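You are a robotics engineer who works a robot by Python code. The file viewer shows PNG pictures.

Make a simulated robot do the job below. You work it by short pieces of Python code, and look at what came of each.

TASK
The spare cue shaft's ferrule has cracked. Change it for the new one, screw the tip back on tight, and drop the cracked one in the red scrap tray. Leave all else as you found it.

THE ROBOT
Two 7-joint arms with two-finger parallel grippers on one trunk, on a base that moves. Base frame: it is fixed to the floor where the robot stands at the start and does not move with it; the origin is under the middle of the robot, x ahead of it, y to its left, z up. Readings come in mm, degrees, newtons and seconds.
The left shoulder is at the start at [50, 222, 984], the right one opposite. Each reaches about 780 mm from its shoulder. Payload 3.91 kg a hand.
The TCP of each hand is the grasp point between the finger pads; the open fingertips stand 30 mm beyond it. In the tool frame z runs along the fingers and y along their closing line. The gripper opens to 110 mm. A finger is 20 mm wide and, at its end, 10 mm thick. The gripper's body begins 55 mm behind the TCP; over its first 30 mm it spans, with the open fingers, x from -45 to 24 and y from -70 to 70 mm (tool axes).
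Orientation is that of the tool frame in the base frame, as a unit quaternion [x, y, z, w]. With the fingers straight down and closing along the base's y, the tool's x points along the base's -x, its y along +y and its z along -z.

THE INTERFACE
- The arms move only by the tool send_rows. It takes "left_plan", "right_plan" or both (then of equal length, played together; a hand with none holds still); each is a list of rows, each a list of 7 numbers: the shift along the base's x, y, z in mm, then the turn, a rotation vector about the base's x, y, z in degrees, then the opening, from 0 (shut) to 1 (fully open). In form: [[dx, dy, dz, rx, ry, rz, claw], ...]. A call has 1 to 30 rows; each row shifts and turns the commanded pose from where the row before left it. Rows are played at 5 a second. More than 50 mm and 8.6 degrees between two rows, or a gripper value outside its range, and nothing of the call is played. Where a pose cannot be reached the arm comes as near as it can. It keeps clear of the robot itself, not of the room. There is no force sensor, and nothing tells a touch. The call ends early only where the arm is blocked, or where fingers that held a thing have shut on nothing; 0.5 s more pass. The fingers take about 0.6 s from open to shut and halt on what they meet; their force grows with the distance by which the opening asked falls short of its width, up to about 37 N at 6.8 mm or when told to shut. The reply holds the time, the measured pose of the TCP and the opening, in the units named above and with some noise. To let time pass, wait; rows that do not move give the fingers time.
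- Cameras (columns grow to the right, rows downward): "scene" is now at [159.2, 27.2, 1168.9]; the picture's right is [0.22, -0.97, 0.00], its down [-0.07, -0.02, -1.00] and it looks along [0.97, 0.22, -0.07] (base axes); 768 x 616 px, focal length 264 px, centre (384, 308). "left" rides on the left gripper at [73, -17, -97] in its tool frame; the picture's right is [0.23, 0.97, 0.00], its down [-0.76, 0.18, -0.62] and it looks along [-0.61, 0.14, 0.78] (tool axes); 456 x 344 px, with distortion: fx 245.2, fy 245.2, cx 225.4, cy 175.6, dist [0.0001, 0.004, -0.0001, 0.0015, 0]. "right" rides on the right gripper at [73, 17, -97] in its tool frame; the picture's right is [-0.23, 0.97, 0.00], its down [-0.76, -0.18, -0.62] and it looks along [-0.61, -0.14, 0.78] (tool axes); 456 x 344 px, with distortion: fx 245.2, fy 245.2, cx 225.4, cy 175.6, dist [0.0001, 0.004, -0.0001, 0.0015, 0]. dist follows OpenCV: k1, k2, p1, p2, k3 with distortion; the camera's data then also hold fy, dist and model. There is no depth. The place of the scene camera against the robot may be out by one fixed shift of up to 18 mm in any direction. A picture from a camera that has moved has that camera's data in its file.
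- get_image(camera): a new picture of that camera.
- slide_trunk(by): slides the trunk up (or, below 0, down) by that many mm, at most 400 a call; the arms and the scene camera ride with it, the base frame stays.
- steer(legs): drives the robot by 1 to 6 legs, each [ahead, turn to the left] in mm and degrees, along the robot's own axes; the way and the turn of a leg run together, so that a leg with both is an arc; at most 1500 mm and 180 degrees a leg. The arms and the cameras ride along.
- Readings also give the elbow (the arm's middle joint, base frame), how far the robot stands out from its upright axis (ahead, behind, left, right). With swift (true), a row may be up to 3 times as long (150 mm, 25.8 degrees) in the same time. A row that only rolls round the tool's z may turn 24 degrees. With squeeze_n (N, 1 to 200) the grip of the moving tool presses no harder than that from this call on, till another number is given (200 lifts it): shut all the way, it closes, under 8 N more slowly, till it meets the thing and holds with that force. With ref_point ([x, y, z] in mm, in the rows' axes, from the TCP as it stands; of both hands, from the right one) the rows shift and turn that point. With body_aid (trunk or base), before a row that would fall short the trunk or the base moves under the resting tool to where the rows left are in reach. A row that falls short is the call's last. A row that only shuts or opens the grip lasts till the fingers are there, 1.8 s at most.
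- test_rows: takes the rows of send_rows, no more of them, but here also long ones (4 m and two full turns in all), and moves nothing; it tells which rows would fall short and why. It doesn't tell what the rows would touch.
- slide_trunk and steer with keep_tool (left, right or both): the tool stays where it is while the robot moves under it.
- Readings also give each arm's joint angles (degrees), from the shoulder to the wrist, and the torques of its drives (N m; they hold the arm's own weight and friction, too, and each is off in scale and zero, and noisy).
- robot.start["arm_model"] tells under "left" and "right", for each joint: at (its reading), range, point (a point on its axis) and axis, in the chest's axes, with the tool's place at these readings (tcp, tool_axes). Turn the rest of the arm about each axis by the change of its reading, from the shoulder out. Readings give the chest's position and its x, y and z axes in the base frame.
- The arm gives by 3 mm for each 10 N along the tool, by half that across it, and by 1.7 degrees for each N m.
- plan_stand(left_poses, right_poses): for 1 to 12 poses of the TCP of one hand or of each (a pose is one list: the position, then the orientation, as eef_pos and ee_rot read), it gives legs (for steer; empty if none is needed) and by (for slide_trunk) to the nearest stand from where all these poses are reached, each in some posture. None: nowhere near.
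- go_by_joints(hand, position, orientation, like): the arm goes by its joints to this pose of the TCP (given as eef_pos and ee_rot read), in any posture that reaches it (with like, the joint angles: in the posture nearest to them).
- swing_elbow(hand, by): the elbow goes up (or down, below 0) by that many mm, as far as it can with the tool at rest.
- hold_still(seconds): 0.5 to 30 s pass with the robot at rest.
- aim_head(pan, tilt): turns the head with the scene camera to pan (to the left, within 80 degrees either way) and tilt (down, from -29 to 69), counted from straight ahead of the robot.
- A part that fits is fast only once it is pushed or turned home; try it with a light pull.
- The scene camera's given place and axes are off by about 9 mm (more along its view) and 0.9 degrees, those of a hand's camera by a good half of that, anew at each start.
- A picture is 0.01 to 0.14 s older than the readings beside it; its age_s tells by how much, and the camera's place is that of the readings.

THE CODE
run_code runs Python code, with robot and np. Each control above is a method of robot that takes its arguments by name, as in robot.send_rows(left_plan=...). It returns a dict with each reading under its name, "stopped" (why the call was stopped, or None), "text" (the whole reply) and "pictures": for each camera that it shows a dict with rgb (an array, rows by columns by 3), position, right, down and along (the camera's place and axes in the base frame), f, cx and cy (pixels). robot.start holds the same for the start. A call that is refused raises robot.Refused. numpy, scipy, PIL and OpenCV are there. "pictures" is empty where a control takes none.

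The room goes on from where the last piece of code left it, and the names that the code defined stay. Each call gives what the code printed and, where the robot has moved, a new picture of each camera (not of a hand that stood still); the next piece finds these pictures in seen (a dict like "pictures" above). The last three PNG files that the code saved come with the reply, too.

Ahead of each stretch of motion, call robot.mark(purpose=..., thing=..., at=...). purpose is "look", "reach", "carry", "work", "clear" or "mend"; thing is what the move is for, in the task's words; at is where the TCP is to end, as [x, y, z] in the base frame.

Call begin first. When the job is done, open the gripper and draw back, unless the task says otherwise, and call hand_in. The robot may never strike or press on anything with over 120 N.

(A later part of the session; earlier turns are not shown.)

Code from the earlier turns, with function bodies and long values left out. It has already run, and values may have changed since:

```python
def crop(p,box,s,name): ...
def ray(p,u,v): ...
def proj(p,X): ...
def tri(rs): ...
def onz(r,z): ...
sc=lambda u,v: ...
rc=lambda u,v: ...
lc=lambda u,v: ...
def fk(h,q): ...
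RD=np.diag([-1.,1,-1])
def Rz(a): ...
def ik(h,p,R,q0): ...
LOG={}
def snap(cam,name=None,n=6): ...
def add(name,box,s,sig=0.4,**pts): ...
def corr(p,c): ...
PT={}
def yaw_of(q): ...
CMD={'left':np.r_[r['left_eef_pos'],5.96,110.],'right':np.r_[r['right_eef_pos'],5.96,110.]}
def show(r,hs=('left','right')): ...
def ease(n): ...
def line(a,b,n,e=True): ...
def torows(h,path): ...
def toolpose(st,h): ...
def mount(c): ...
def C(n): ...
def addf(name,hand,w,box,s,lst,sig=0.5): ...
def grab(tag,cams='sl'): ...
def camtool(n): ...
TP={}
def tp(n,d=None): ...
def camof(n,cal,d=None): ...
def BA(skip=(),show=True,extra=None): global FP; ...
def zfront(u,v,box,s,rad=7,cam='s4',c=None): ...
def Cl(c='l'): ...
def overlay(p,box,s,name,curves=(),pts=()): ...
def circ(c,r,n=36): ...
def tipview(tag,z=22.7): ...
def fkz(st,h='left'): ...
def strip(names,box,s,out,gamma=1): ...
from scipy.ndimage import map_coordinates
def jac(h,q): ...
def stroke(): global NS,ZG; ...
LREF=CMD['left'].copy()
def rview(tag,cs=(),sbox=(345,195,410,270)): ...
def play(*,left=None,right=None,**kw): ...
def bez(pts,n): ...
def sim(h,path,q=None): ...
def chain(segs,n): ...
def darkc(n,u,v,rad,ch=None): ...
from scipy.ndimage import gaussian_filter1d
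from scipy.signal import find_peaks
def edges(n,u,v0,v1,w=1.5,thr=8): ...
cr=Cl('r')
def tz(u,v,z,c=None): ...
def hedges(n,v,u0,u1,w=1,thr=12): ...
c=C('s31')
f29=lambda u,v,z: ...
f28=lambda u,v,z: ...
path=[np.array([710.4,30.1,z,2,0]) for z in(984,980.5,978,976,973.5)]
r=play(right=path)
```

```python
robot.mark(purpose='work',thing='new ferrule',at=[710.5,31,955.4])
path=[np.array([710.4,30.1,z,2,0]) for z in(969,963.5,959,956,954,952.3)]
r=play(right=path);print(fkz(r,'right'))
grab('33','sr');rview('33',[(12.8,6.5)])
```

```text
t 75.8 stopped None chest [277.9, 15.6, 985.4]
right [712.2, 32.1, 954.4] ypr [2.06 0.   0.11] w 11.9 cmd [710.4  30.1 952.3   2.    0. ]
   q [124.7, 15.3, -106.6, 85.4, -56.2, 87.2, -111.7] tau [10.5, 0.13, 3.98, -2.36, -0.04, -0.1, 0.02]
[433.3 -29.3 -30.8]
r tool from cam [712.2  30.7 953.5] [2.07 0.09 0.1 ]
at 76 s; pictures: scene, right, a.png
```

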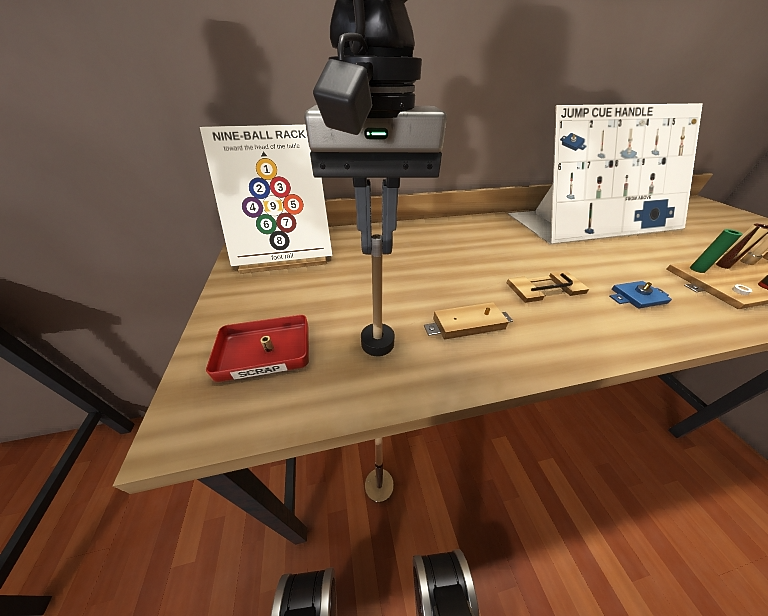

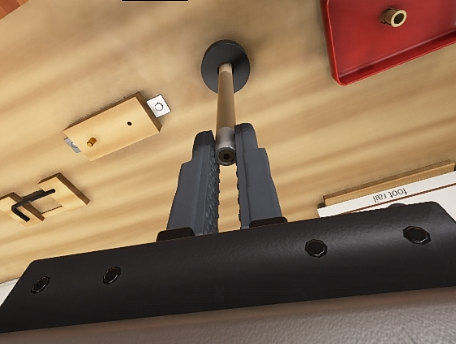

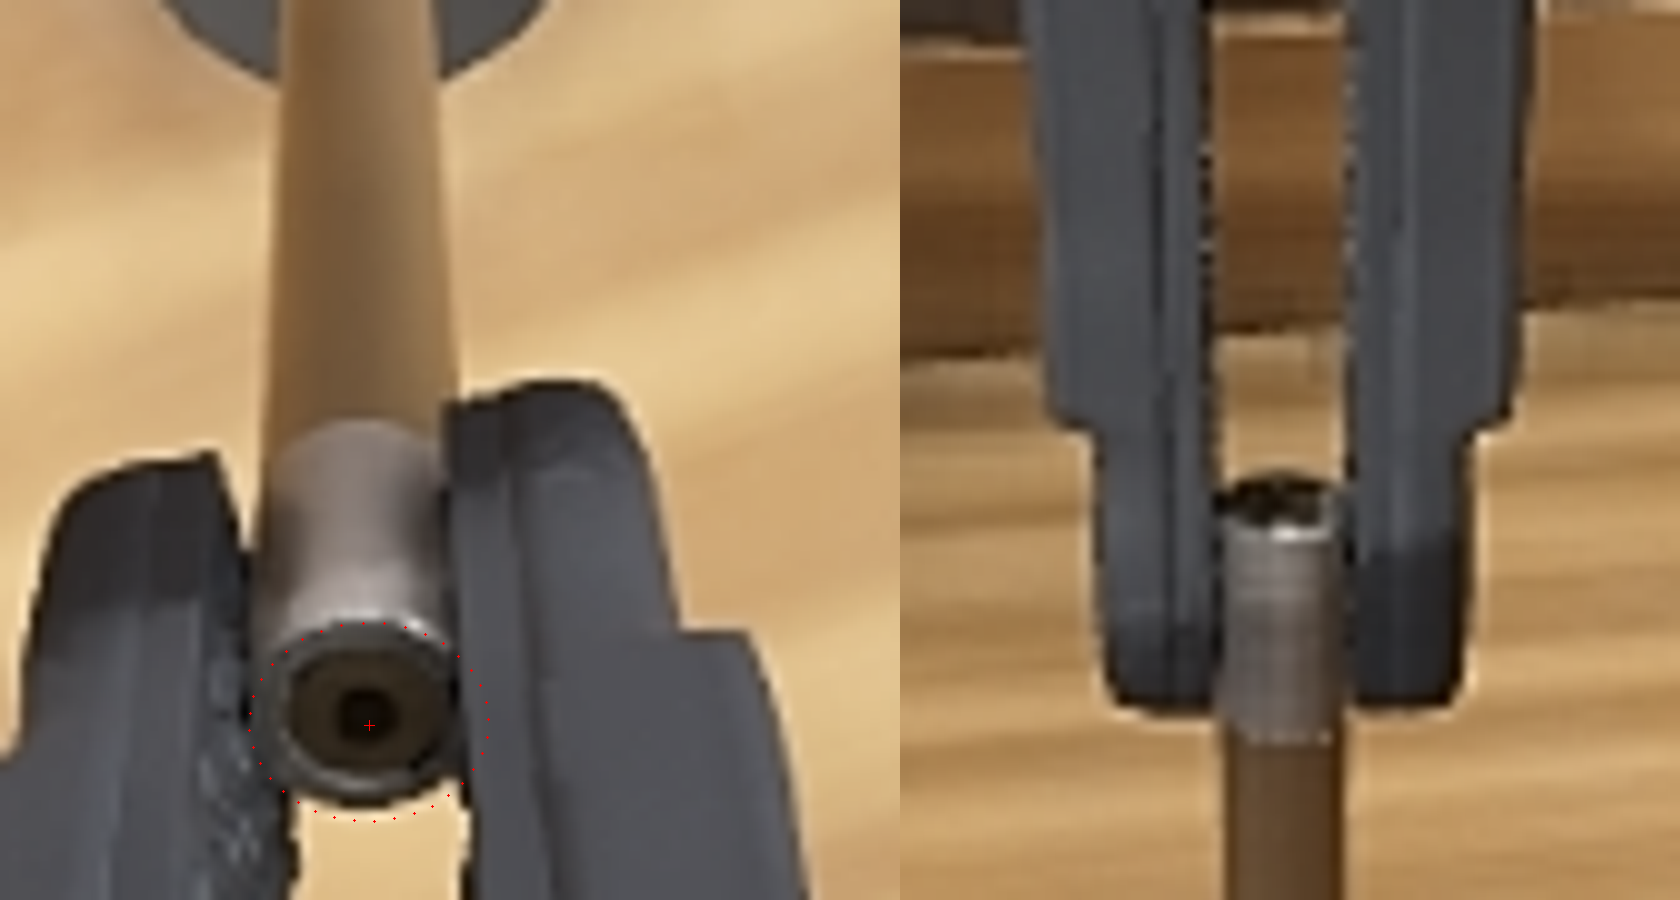

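```python
robot.mark(purpose='work',thing='new ferrule',at=[710.5,31,954.5])
r=play(right=[np.array([710.4,30.1,z,2,0]) for z in(950.5,948.8,948.8)]);print(fkz(r,'right'))
grab('34','sr')
r=play(right=[np.array([710.4,30.1,z,2,0]) for z in(952.5,955.6)]);print(fkz(r,'right'))
grab('35','sr')
strip(['r23','r33','r34','r35'],(210,118,242,170),14,'b.png',0.6)
strip(['s23','s33','s34','s35'],(362,226,392,262),14,'c.png',0.7)
for n in('r23','r33','r34','r35'): edges(n,226,120,168,1.5,14);print(darkc(n,226,155.5,5))
```

```text
t 76.5 stopped None chest [277.6, 15.6, 985.4]
right [711.9, 31.9, 954.4] ypr [1.95 0.   0.11] w 11.9 cmd [710.4  30.1 948.8   2.    0. ]
   q [124.6, 15.4, -106.6, 85.5, -56.3, 87.2, -111.6] tau [8.45, -0.49, 2.61, -1.69, 0.1, 0.06, -0.02]
[433.4 -29.9 -31.5]
r tool from cam [711.9  30.5 953.4] [2.05 0.01 0.17]
t 77.4 stopped None chest [278.1, 15.6, 985.2]
right [711.6, 32.5, 954.3] ypr [2.18 0.12 0.23] w 11.9 cmd [710.4  30.1 955.6   2.    0. ]
   q [124.6, 15.3, -106.4, 85.3, -56.2, 87.5, -111.7] tau [13.29, -0.18, 5.31, -3.62, 0.09, 0.07, -0.02]
[433.  -29.4 -30.3]
r tool from cam [711.7  31.  956.2] [ 2.11  0.06 -0.01]
r23 226 [(134.05, 48), (135.8, 27), (138.55, 44), (145.5, 91), (151.55, 48), (157.5, 28), (159.0, 26), (160.4, 132), (161.85, 142), (163.7, 204), (165.8, 21)]
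(np.float64(226.2818801351172), np.float64(154.33986547283644))
r33 226 [(126.5, 69), (127.9, 14), (141.4, 26), (145.05, 36), (146.6, 151), (149.4, 37), (153.35, 46), (158.75, 27), (162.2, 79), (163.85, 104), (165.5, 259), (166.95, 44)]
(np.float64(226.16380382107423), np.float64(155.97901707558418))
r34 226 [(126.5, 68), (141.45, 26), (145.05, 36), (146.55, 149), (149.35, 37), (153.4, 44), (158.8, 26), (162.2, 79), (163.85, 103), (165.5, 255), (166.95, 43)]
(np.float64(226.1769083028635), np.float64(156.0297774331375))
r35 226 [(125.2, 21), (126.55, 72), (141.15, 30), (145.0, 17), (146.55, 156), (149.45, 74), (152.45, 23), (158.3, 40), (161.45, 109), (163.85, 88), (165.5, 257), (166.95, 45)]
(np.float64(226.32838952575634), np.float64(154.9825141792841))
at 77 s; pictures: scene, b.png, c.png
```

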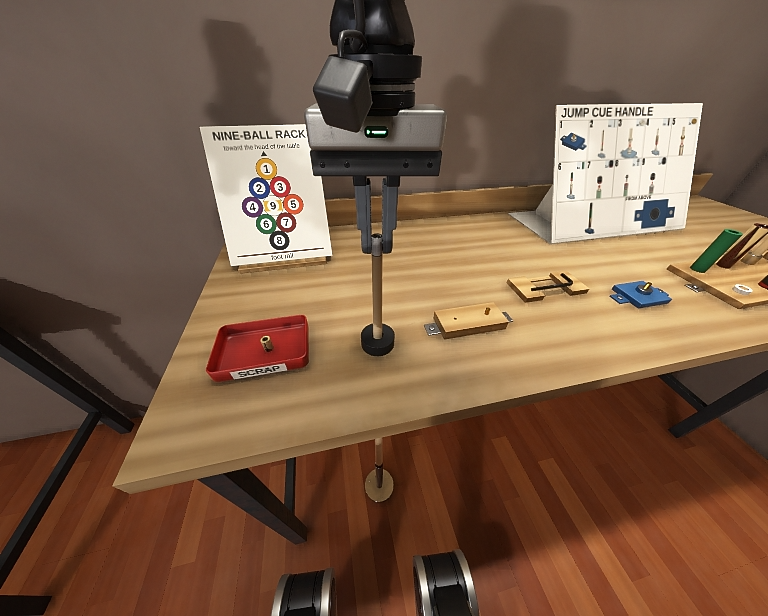

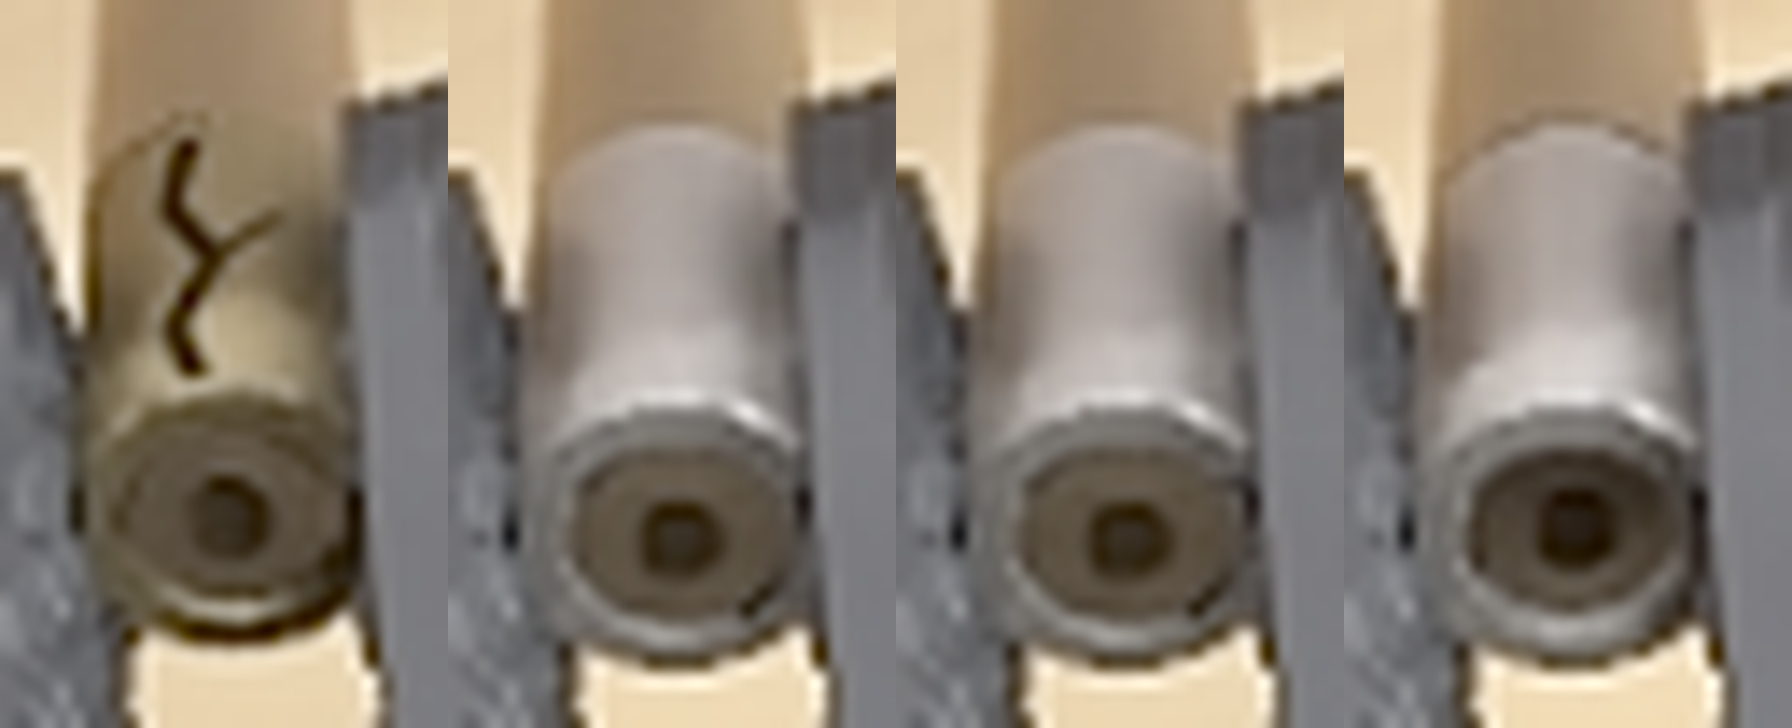

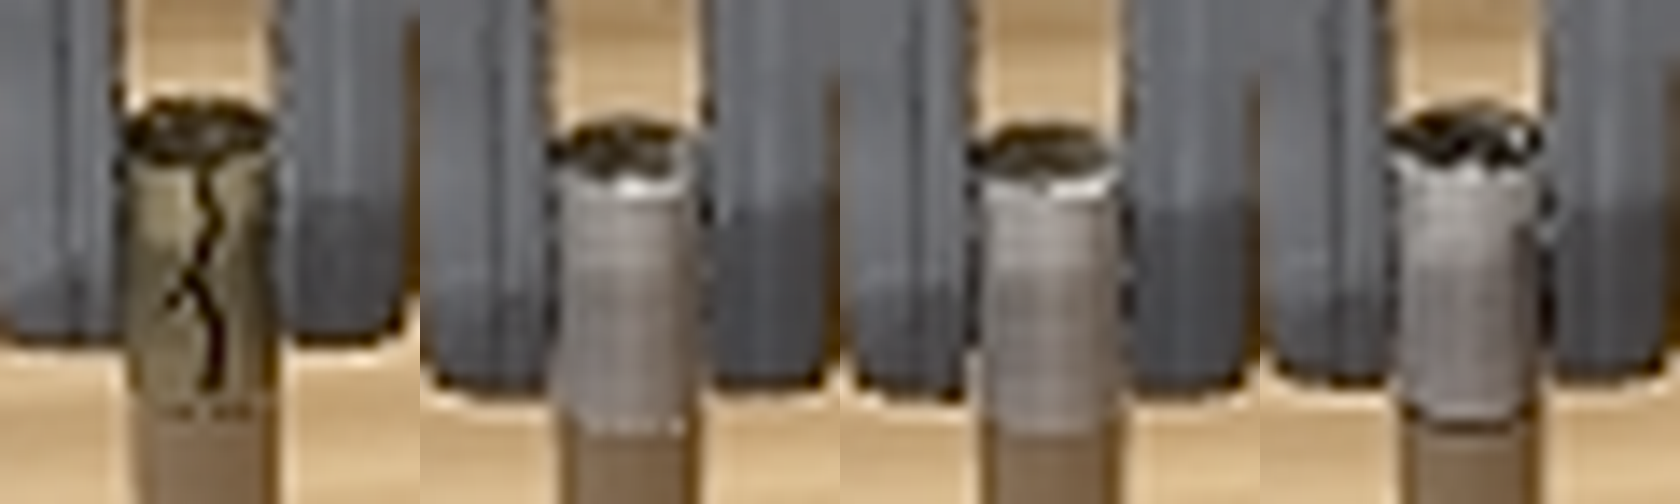

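```python
robot.mark(purpose='work',thing='new ferrule',at=[710.5,31,954.5])
Z=lambda *zs:[np.array([710.4,30.1,z,2,0]) for z in zs]
r=play(right=Z(961,970,980,988));print(fkz(r,'right'))
grab('36','sr')
edges('r36',225.4,100,168,2);hedges('r36',112.5,210,240)
strip(['r25','r31','r36'],(202,96,252,170),12,'b.png',0.8)
strip(['s31','s36'],(355,198,400,262),14,'c.png',0.8)
```

```text
t 79.0 stopped None chest [278.1, 15.6, 985.0]
right [711.0, 31.1, 987.6] ypr [2.18 0.12 0.11] w 11.9 cmd [710.4  30.1 988.    2.    0. ]
   q [127.6, 14.4, -105.5, 81.7, -53.4, 91.3, -113.4] tau [12.95, 0.87, 5.2, -3.61, 0.08, -0.06, 0.01]
[431.5 -29.7   2.3]
r tool from cam [711.8  30.  987.5] [ 2.12  0.12 -0.01]
r36 225.4 [(106.35, 26), (109.6, 31), (119.65, 29), (123.65, 62), (126.5, 241), (127.95, 38), (146.5, 149), (149.5, 94), (159.7, 72), (163.8, 85), (165.5, 218), (166.95, 43)]
r36 112.5 [(216.1, 27), (217.65, 141), (221.55, 16), (228.35, 16), (231.7, 89), (235.45, 229), (236.95, 33)]
at 79 s; pictures: scene, right, b.png, c.png
```

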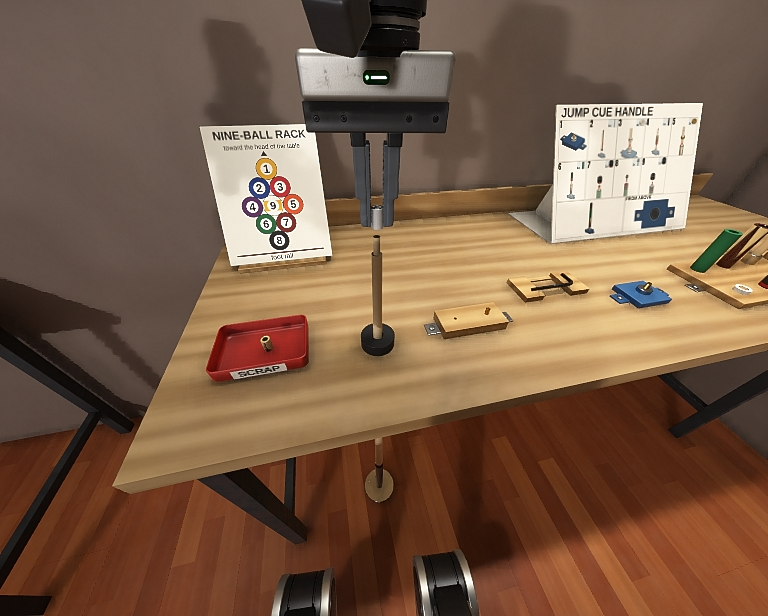

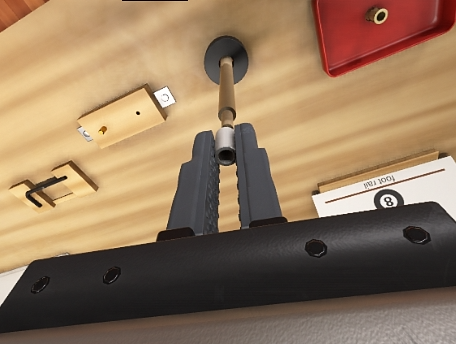

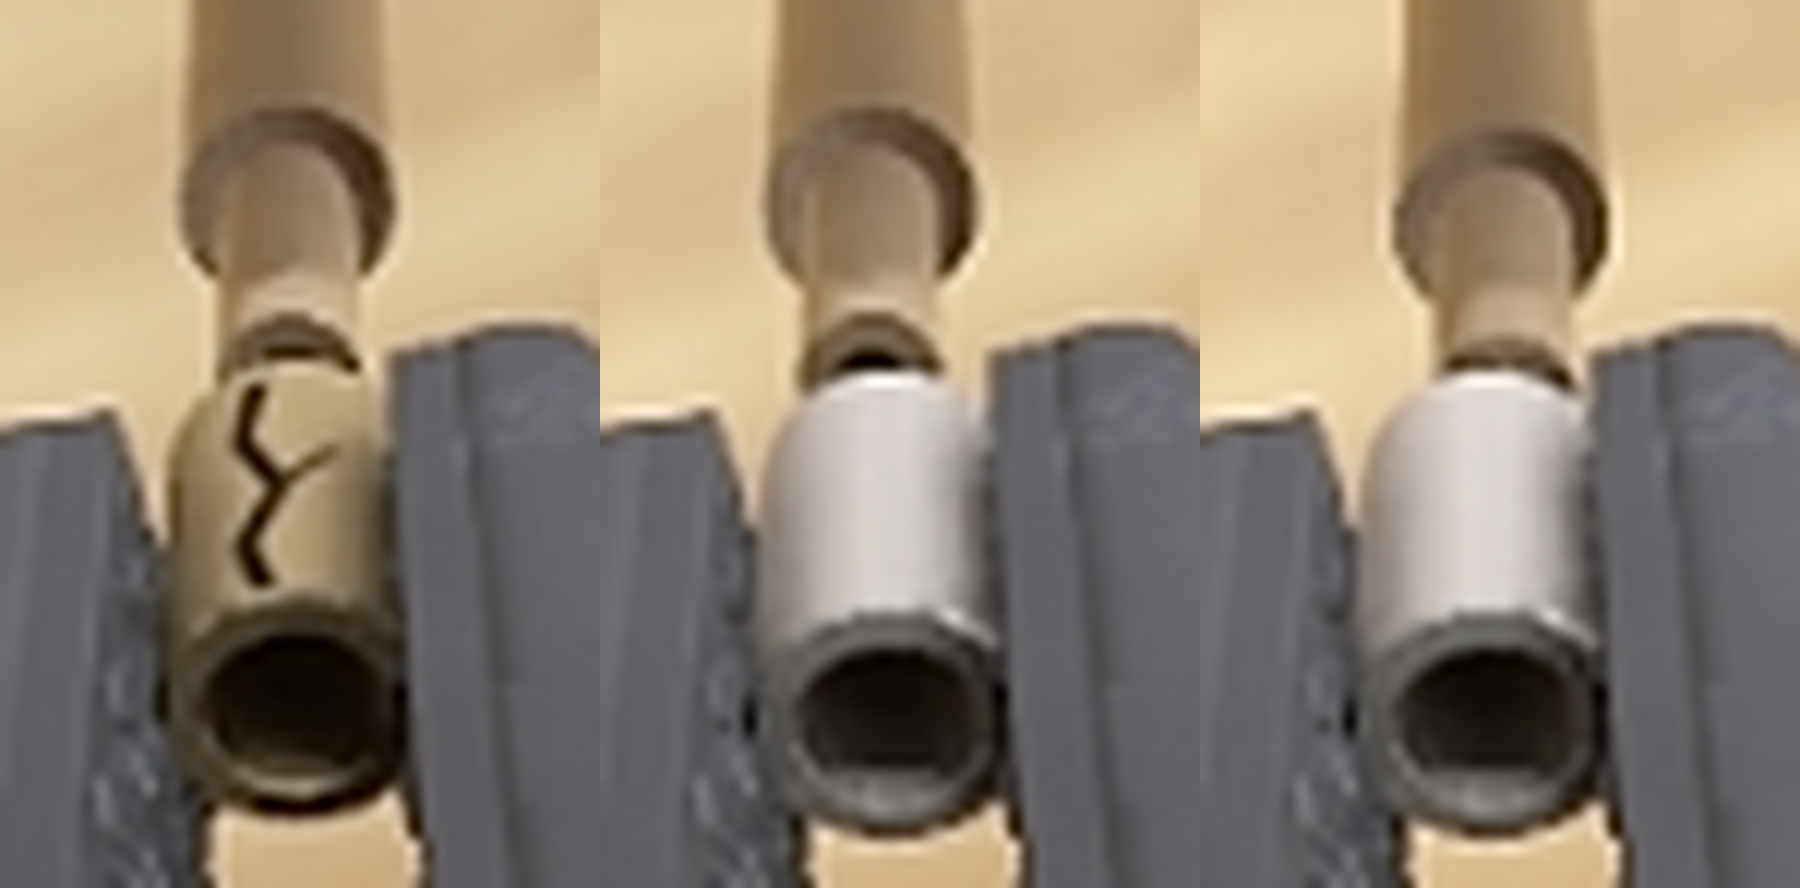

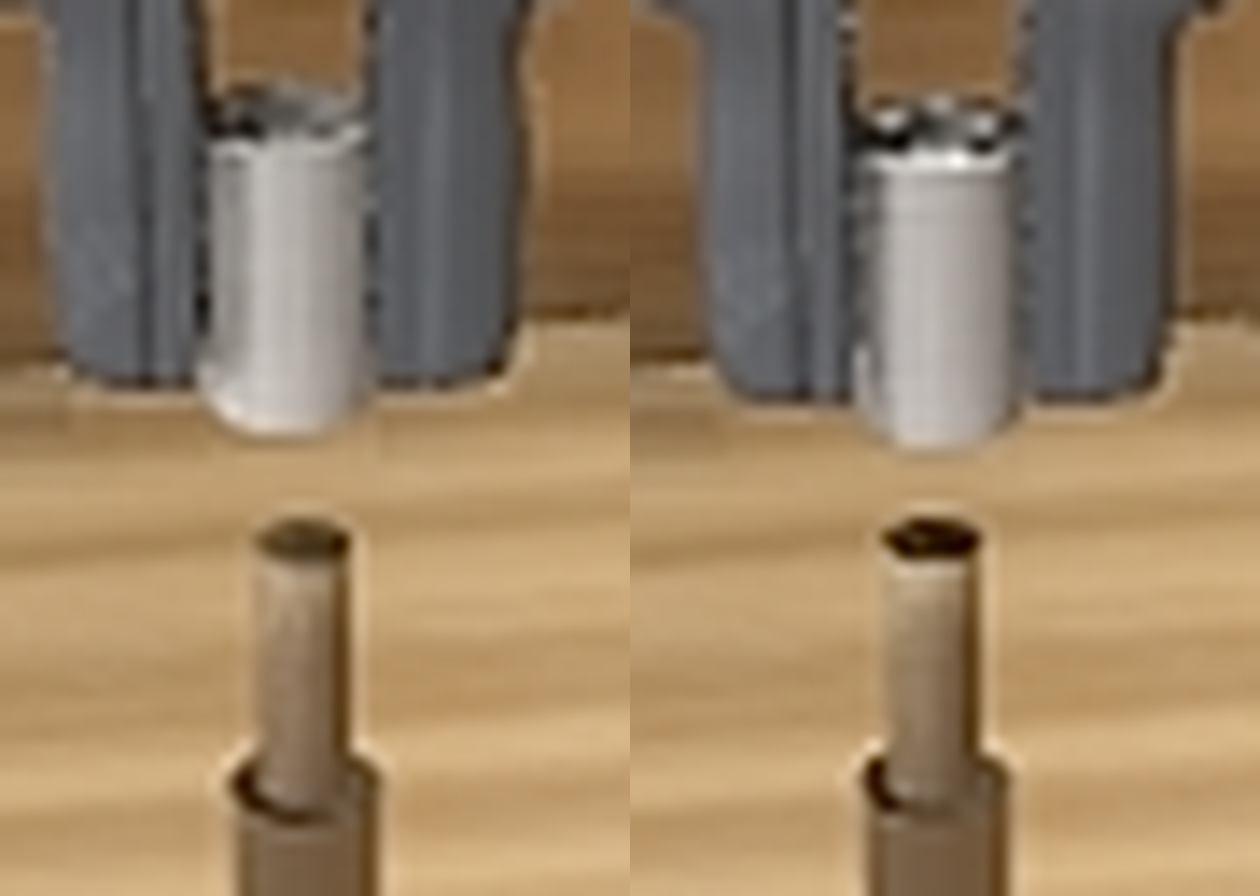

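```python
robot.mark(purpose='work',thing='new ferrule',at=[710.5,31,954.5])
Z=lambda *zs:[np.array([711.0,30.4,z,2,0]) for z in zs]
r=play(right=Z(984,980.5,978,976,973));print(fkz(r,'right'))
assert r['right_joint torques'][0]>11.7
r=play(right=Z(968,962,957,954,951,948,945,945));print(fkz(r,'right'))
grab('37','sr')
r=play(right=Z(950,953.5,955.6));print(fkz(r,'right'))
grab('38','sr')
strip(['r34','r35','r37','r38'],(210,118,242,170),14,'b.png',0.6)
strip(['s34','s35','s37','s38'],(362,226,392,262),14,'c.png',0.7)
for n in('r37','r38'): edges(n,226,120,168,1.5,14);print(darkc(n,226,155.5,5))
```

```text
t 80.4 stopped None chest [278.3, 15.7, 985.0]
right [712.3, 31.6, 971.9] ypr [2.18 0.12 0.23] w 11.9 cmd [711.   30.4 973.    2.    0. ]
   q [126.3, 14.8, -106.0, 83.3, -54.6, 89.4, -112.7] tau [12.11, 0.6, 4.84, -3.51, 0.16, 0.08, -0.06]
[433.  -29.3 -12.4]
t 82.1 stopped None chest [277.8, 14.7, 984.9]
right [712.4, 32.8, 952.8] ypr [ 1.95 -0.11  0.12] w 11.9 cmd [711.   30.4 945.    2.    0. ]
   q [124.6, 15.3, -106.5, 85.6, -56.4, 87.0, -111.4] tau [4.41, -1.81, 0.53, 0.1, 0.15, -0.29, 0.0]
[433.1 -28.5 -31.6]
r tool from cam [711.7  31.  954.4] [ 2.09 -0.22  0.24]
t 83.1 stopped None chest [279.0, 15.4, 984.2]
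right [711.9, 32.7, 954.1] ypr [ 2.06  0.11 -0.  ] w 11.9 cmd [711.   30.4 955.6   2.    0. ]
   q [124.6, 15.3, -106.3, 85.3, -56.3, 87.6, -111.7] tau [13.49, -0.13, 5.49, -3.86, 0.07, 0.15, -0.05]
[432.9 -29.4 -29.8]
r tool from cam [711.6  32.1 955.5] [2.14 0.12 0.05]
r37 226 [(126.5, 59), (141.3, 24), (145.05, 22), (146.55, 128), (149.4, 45), (153.45, 39), (159.05, 24), (162.2, 82), (163.85, 104), (165.5, 236), (166.95, 36)]
(np.float64(226.36364509529167), np.float64(156.23389843888768))
r38 226 [(126.35, 42), (141.05, 29), (146.5, 135), (149.5, 71), (152.5, 18), (158.35, 30), (160.0, 19), (161.5, 125), (163.8, 89), (165.5, 237), (166.95, 37)]
(np.float64(226.3834678642153), np.float64(155.03448602012497))
at 83 s; pictures: scene, right, b.png, c.png
```

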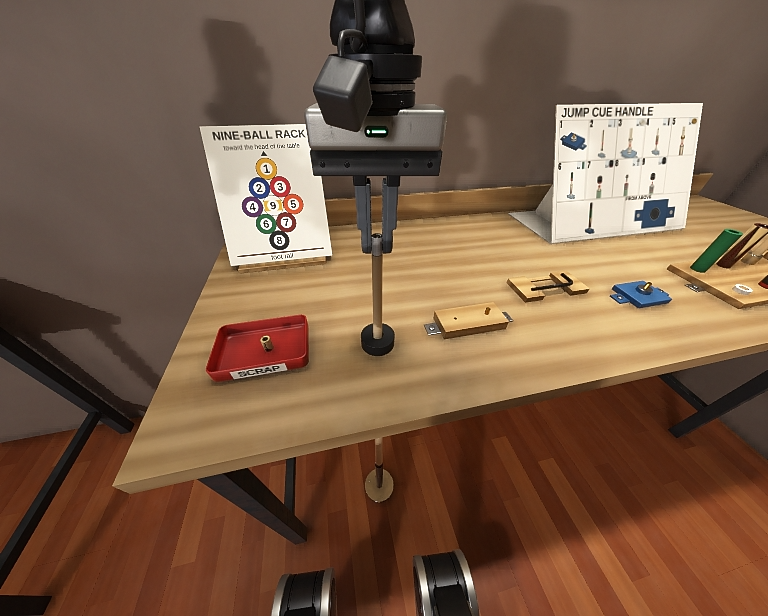

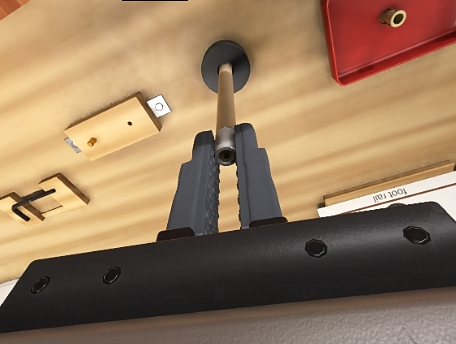

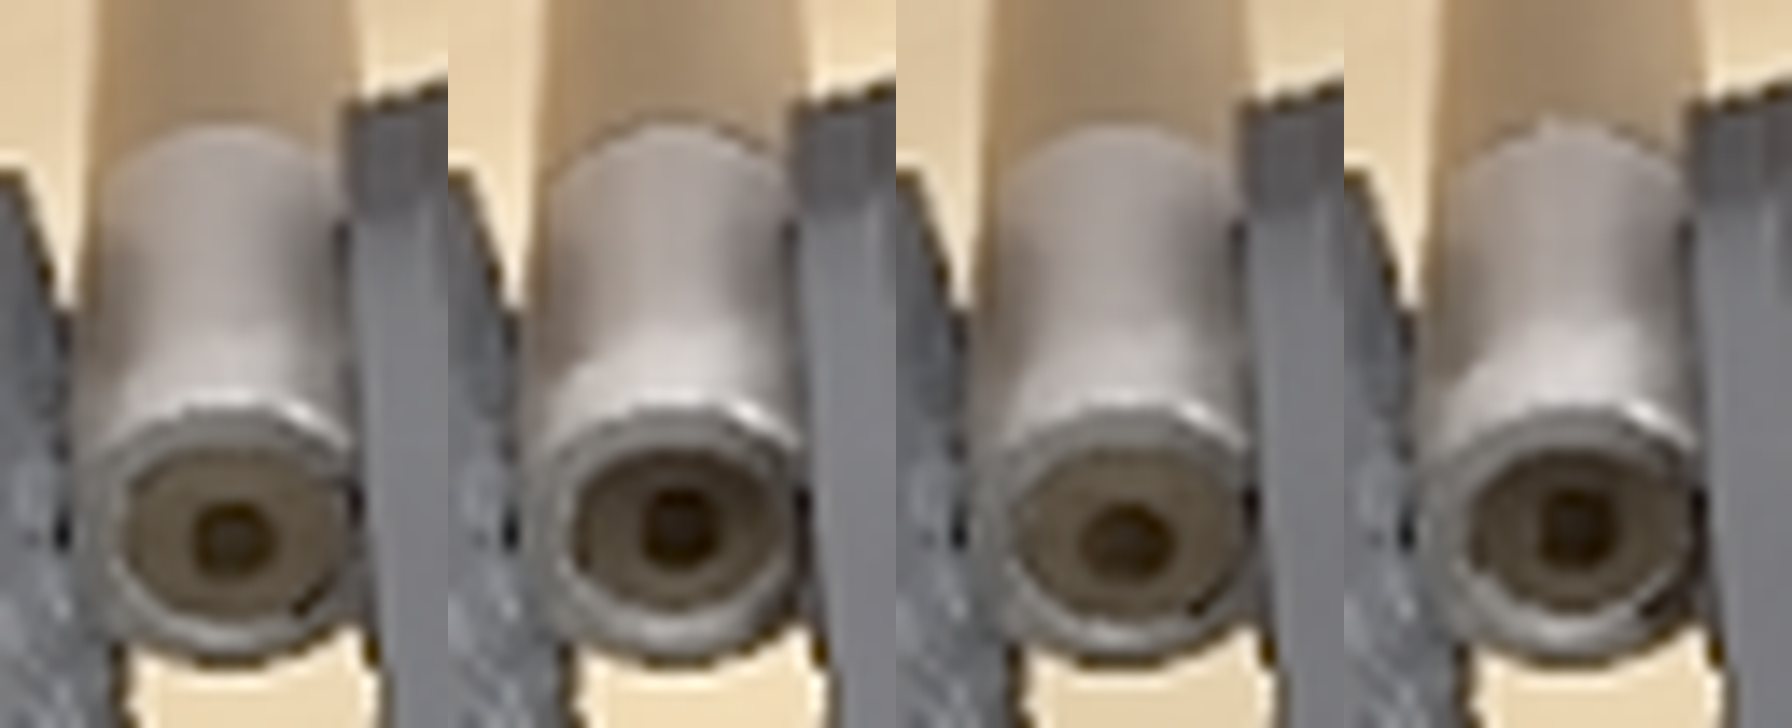

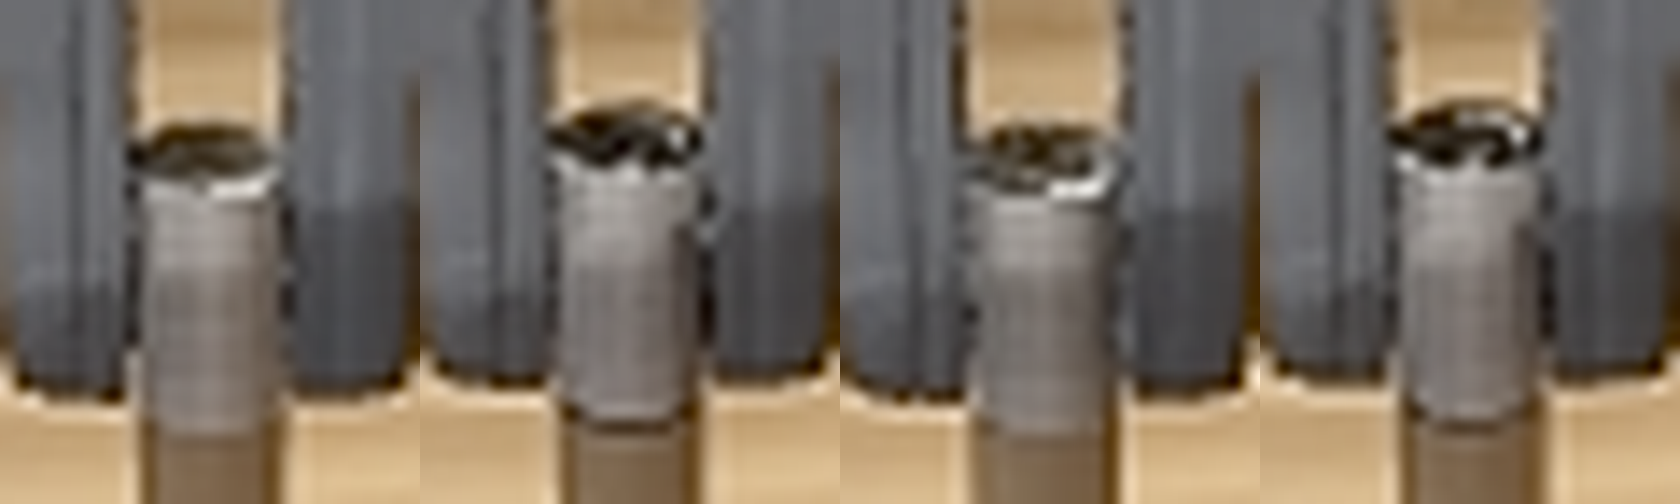

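```python
robot.mark(purpose='work',thing='new ferrule',at=[710.5,31,954.3])
r=play(right=Z(953,951),quiet=True)
robot.mark(purpose='clear',thing='new ferrule',at=[711,30.4,988])
c=CMD['right'].copy();c[4]=26;c[2]=953.5
r=play(right=[c,c]+line(c,[710.5,30.4,988,2,26],4));print(fkz(r,'right'))
grab('39','sr')
strip(['r21','r39'],(208,96,244,146),18,'b.png',0.7)
strip(['s21','s39'],(362,226,392,262),22,'c.png',0.8)
```

```text
t 85.4 stopped None chest [279.1, 15.2, 983.8]
right [711.5, 32.3, 987.5] ypr [ 2.06 -0.11  0.23] w 25.8 cmd [710.5  30.4 988.    2.   26. ]
   q [127.5, 14.6, -105.2, 81.8, -53.7, 91.3, -113.3] tau [12.9, 0.14, 4.78, -3.66, 0.04, 0.01, -0.04]
[431.9 -30.    3. ]
r tool from cam [711.7  29.7 987.3] [ 2.08 -0.16  0.15]
at 85 s; pictures: scene, right, b.png, c.png
```

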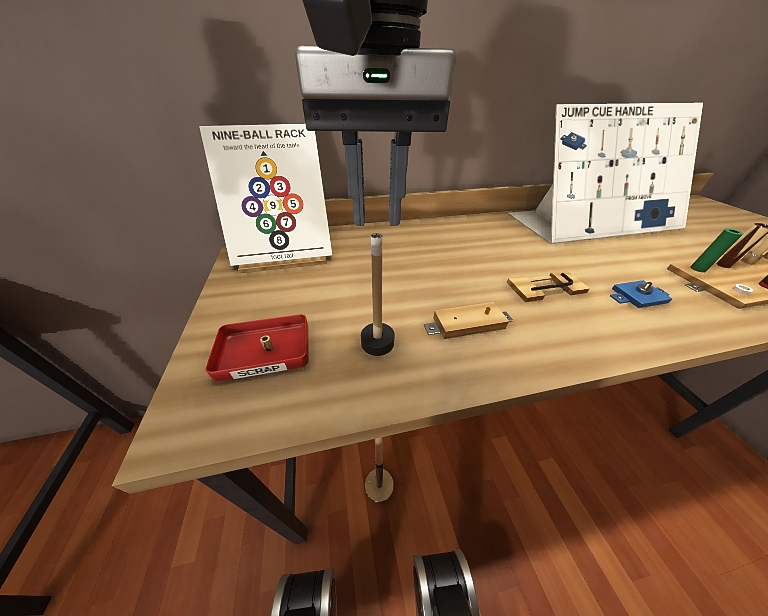

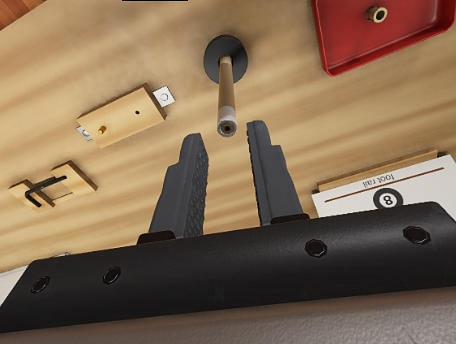

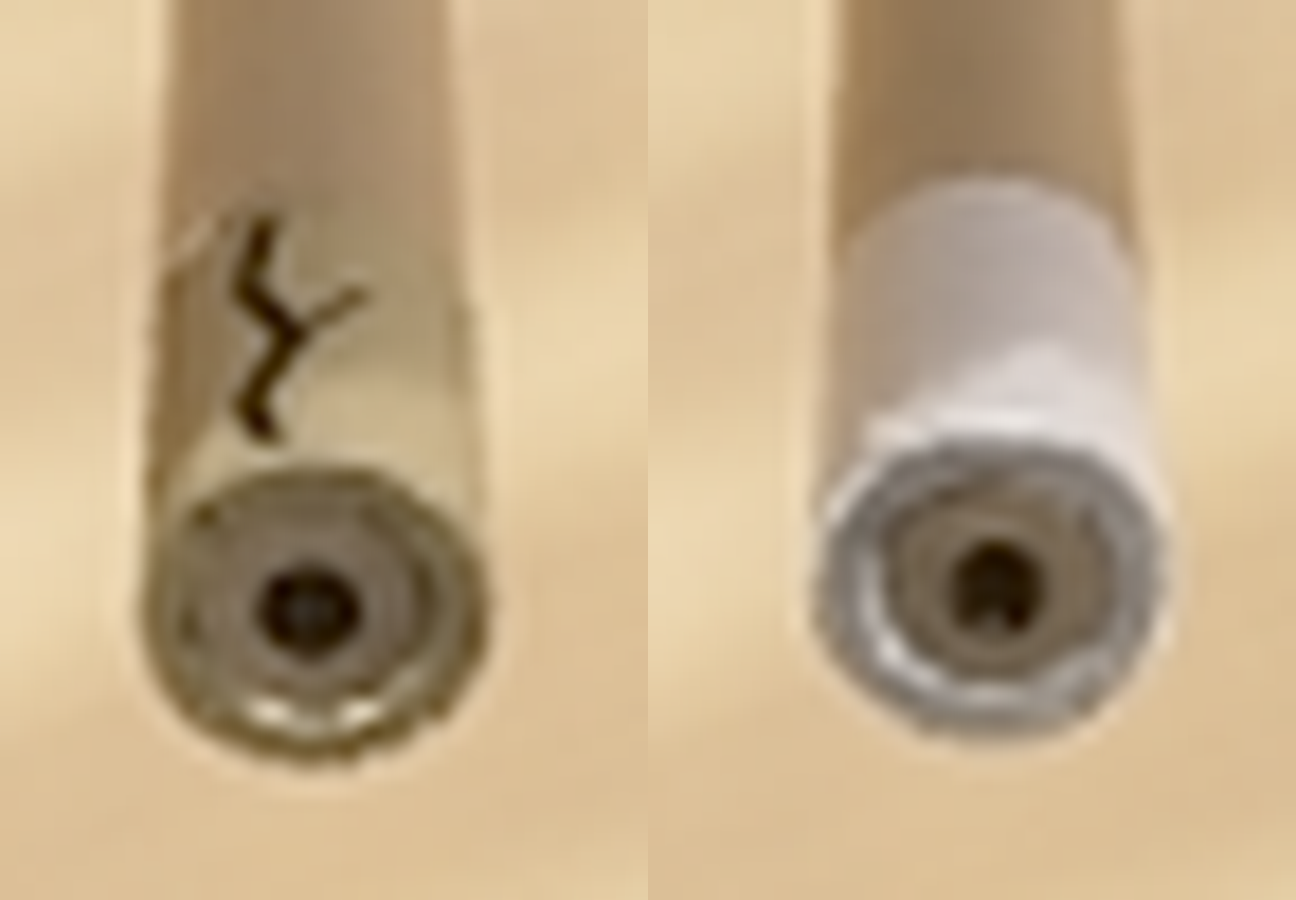

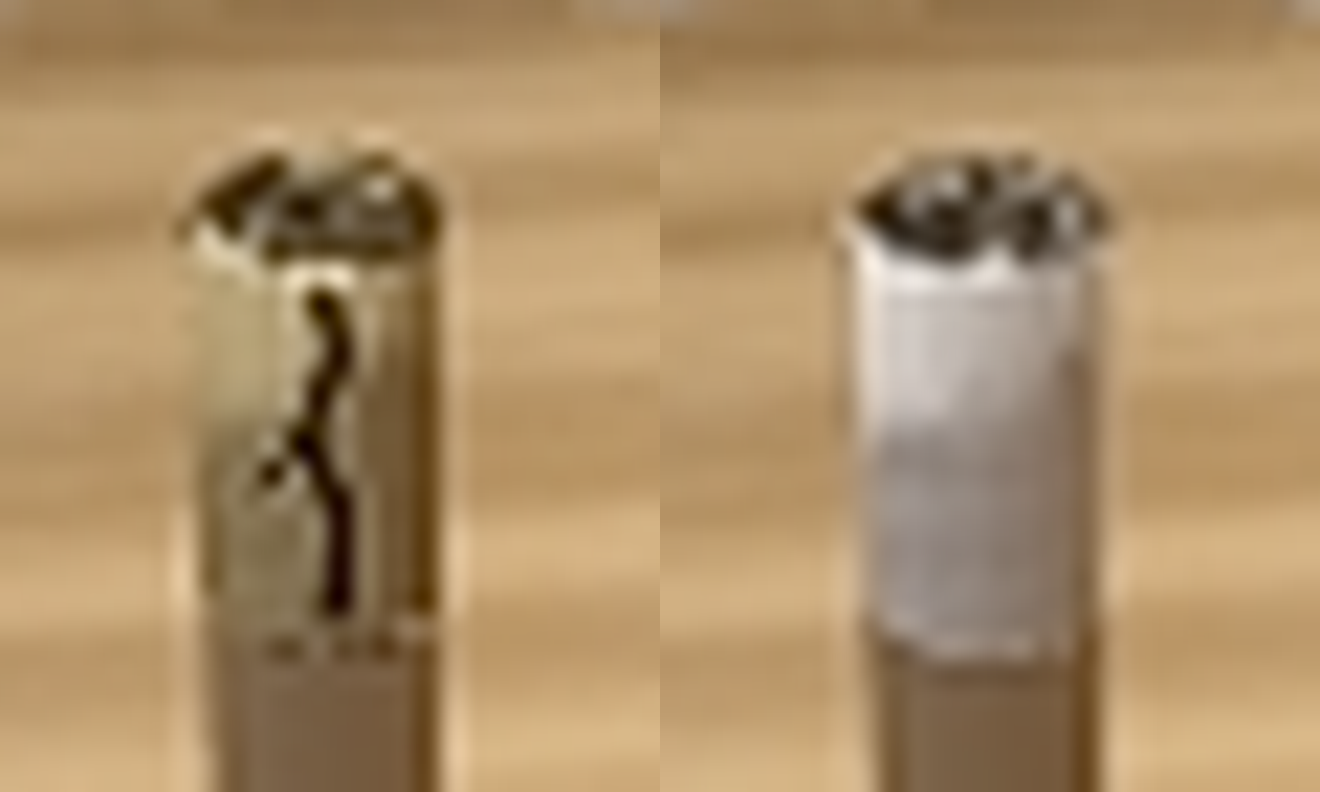

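```python
Lp=line(CMD['left'],LREF,13)
Rp=line(CMD['right'],[715,-215,1015,2,110],13)
robot.mark(purpose='carry',thing='cue tip',at=[710.5,31.6,978])
r=play(left=Lp,right=Rp);print(fkz(r))
print([l for l in r['text'].split('\n') if 'allow' in l or 'elbow' in l])
grab('40')
strip(['l20','l40'],(198,104,236,166),16,'b.png',0.7)
strip(['s20','s40'],(356,200,398,260),16,'c.png',0.7)
for n in('l20','l40'):print(darkc(n,217,125.3,4))
```

```text
t 88.5 stopped None chest [279.4, 14.5, 985.2]
left [710.3, 31.5, 998.7] ypr [-6.484e+01 -6.000e-02  1.000e-01] w 11.3 cmd [709.2  32.6 998.6 295.    0. ]
   q [134.1, 1.2, -114.5, 70.9, -41.4, 87.7, 167.7] tau [15.41, 5.3, 5.51, -3.85, 0.09, 0.02, 0.25]
right [716.5, -214.6, 1014.0] ypr [ 2.18 -0.11  0.12] w 109.5 cmd [ 715. -215. 1015.    2.  110.]
   q [135.9, 52.1, -110.3, 95.0, -61.3, 104.4, -134.3] tau [9.51, -5.26, 5.14, -3.22, -0.02, 0.04, -0.01]
[431.4 -28.6  14.5]
['left_elbow: [523.9, 252.3, 1184.5]', 'right_elbow: [517.1, -406.4, 1120.1]', "left joints allow a turn about the tool's z of: [350.0, -20.0]", "right joints allow a turn about the tool's z of: [320.0, -40.0]"]
l tool from cam [ 709.8   31.9 1000. ] [-64.89  -0.1    0.11]
(np.float64(216.94969794347614), np.float64(125.34031294716331))
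(np.float64(217.4512126470469), np.float64(124.90515875549161))
at 88 s; pictures: scene, right, left, b.png, c.png
```

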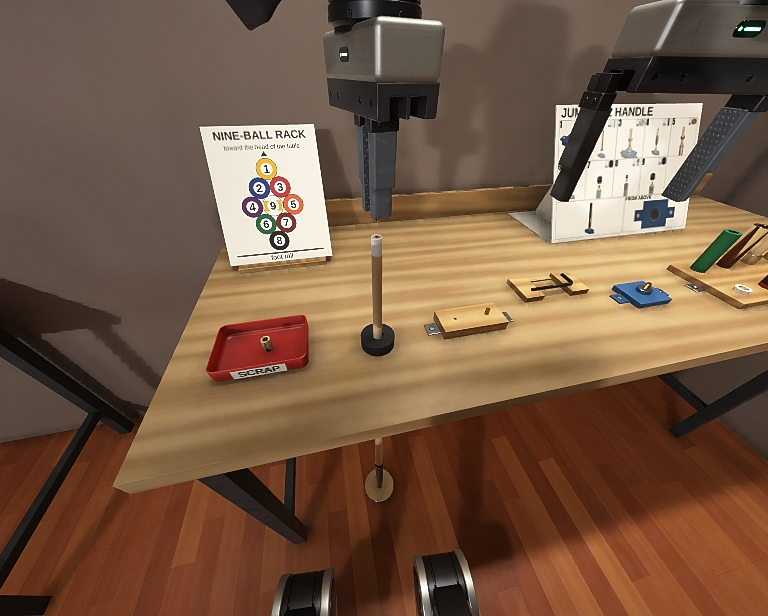

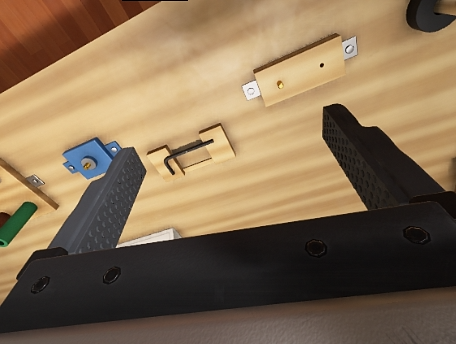

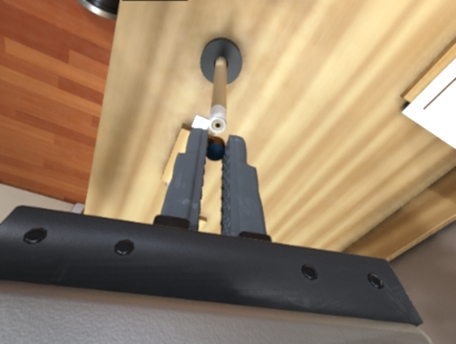

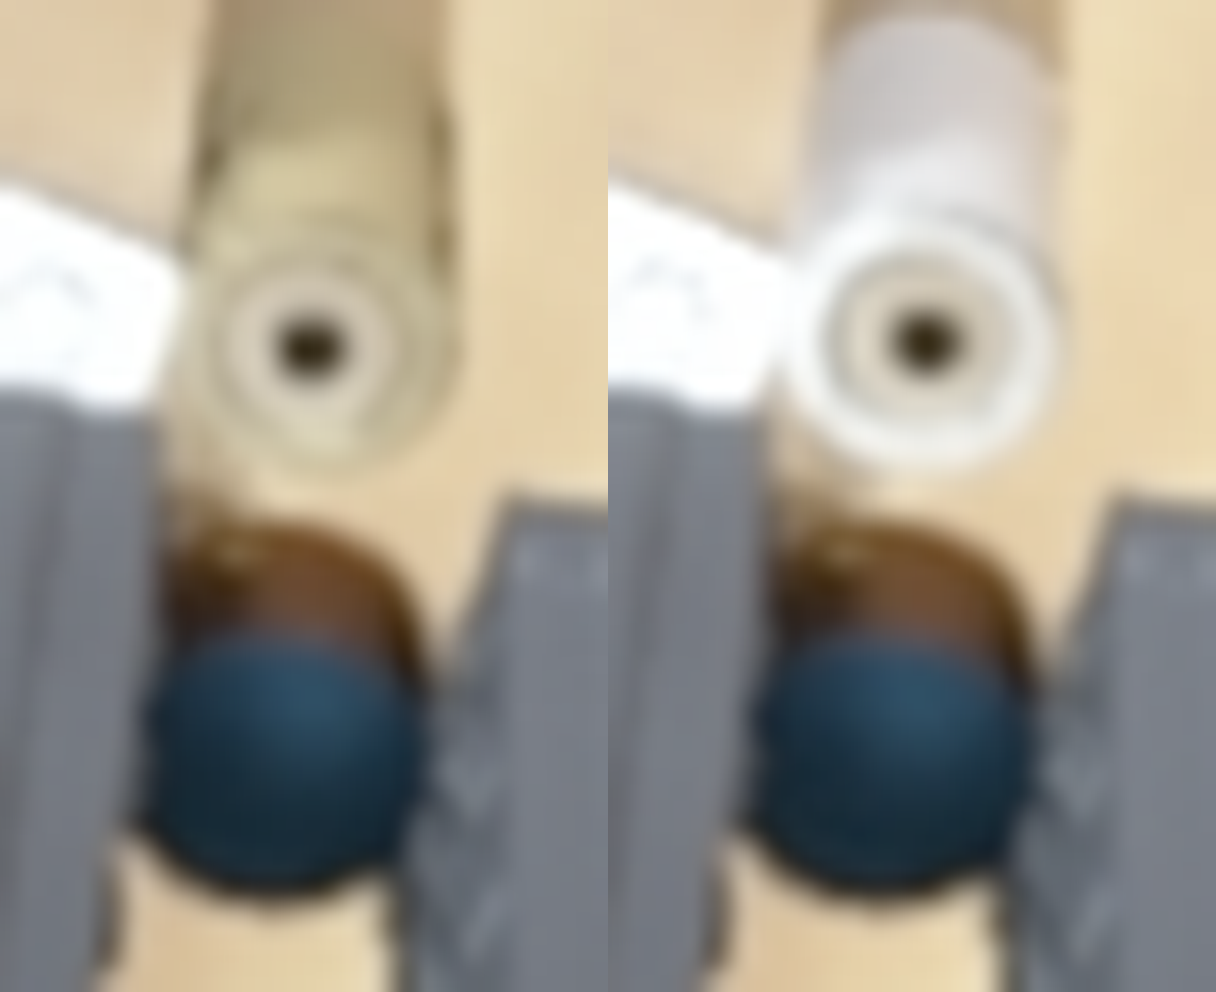

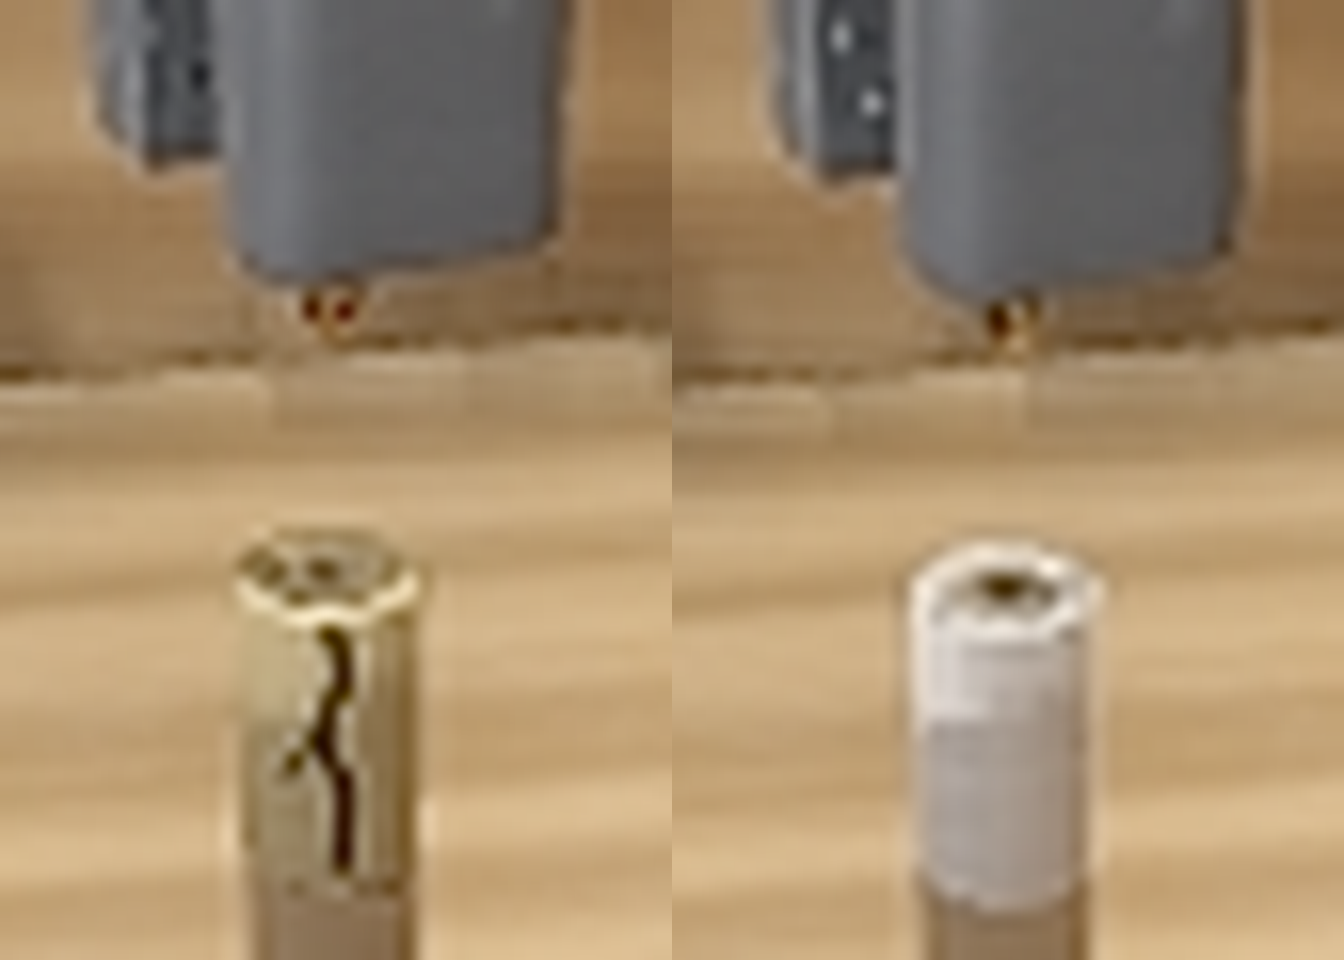

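```python
cl=Cl('l')
edges('l40',214.7,130,165,1.5,10)
tipc=tz(215.0,151.3,22.9,cl);print('tip',tipc)
for n in('l20','l40'):
    u,v=darkc(n,217,125.3,4)
    for z in(56,56.8,57.6):
        h=tz(u,v,z,cl);print(n,z,h,(Rz(295)@RD@(h-tipc)).round(2))
```

```text
l40 214.7 [(130.45, 16), (132.3, 48), (135.9, 105), (143.25, 17), (160.3, 120)]
tip [-0.15  0.17 22.9 ]
l20 56 [4.0e-02 4.1e-01 5.6e+01] [  0.14   0.27 -33.1 ]
l20 56.8 [-0.37  0.47 56.8 ] [  0.36  -0.07 -33.9 ]
l20 57.6 [-0.78  0.53 57.6 ] [  0.59  -0.42 -34.7 ]
l40 56 [ 0.45  0.68 56.  ] [  0.21   0.76 -33.1 ]
l40 56.8 [4.00e-02 7.50e-01 5.68e+01] [  0.45   0.42 -33.9 ]
l40 57.6 [-0.36  0.81 57.6 ] [  0.67   0.08 -34.7 ]
at 88 s; pictures: none, as the robot has not moved
```

```python
robot.mark(purpose='carry',thing='cue tip',at=[710.5,31.6,977.3])
ZL=lambda *zs:[np.array([709.55,33.0,z,295,0]) for z in zs]
r=play(left=ZL(993,987,983,980.5,978.5,976.5,975));print(fkz(r))
grab('41');tipview('41')
strip(['le5','l41'],(198,112,236,166),16,'b.png',0.7)
strip(['se5','s41'],(356,210,398,260),16,'c.png',0.7)
```

```text
t 90.2 stopped None chest [279.2, 14.4, 985.3]
left [711.3, 32.1, 977.2] ypr [-64.84   0.    -0.  ] w 11.3 cmd [709.6  33.  975.  295.    0. ]
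   q [132.7, 1.8, -115.4, 74.0, -42.5, 84.4, 168.7] tau [13.05, 4.37, 4.35, -2.96, 0.01, -0.07, 0.26]
[431.7 -28.4  -7.7]
l tool from cam [709.9  33.3 977. ] [-6.496e+01  0.000e+00 -1.000e-02]
at 90 s; pictures: scene, left, a.png, b.png, c.png
```

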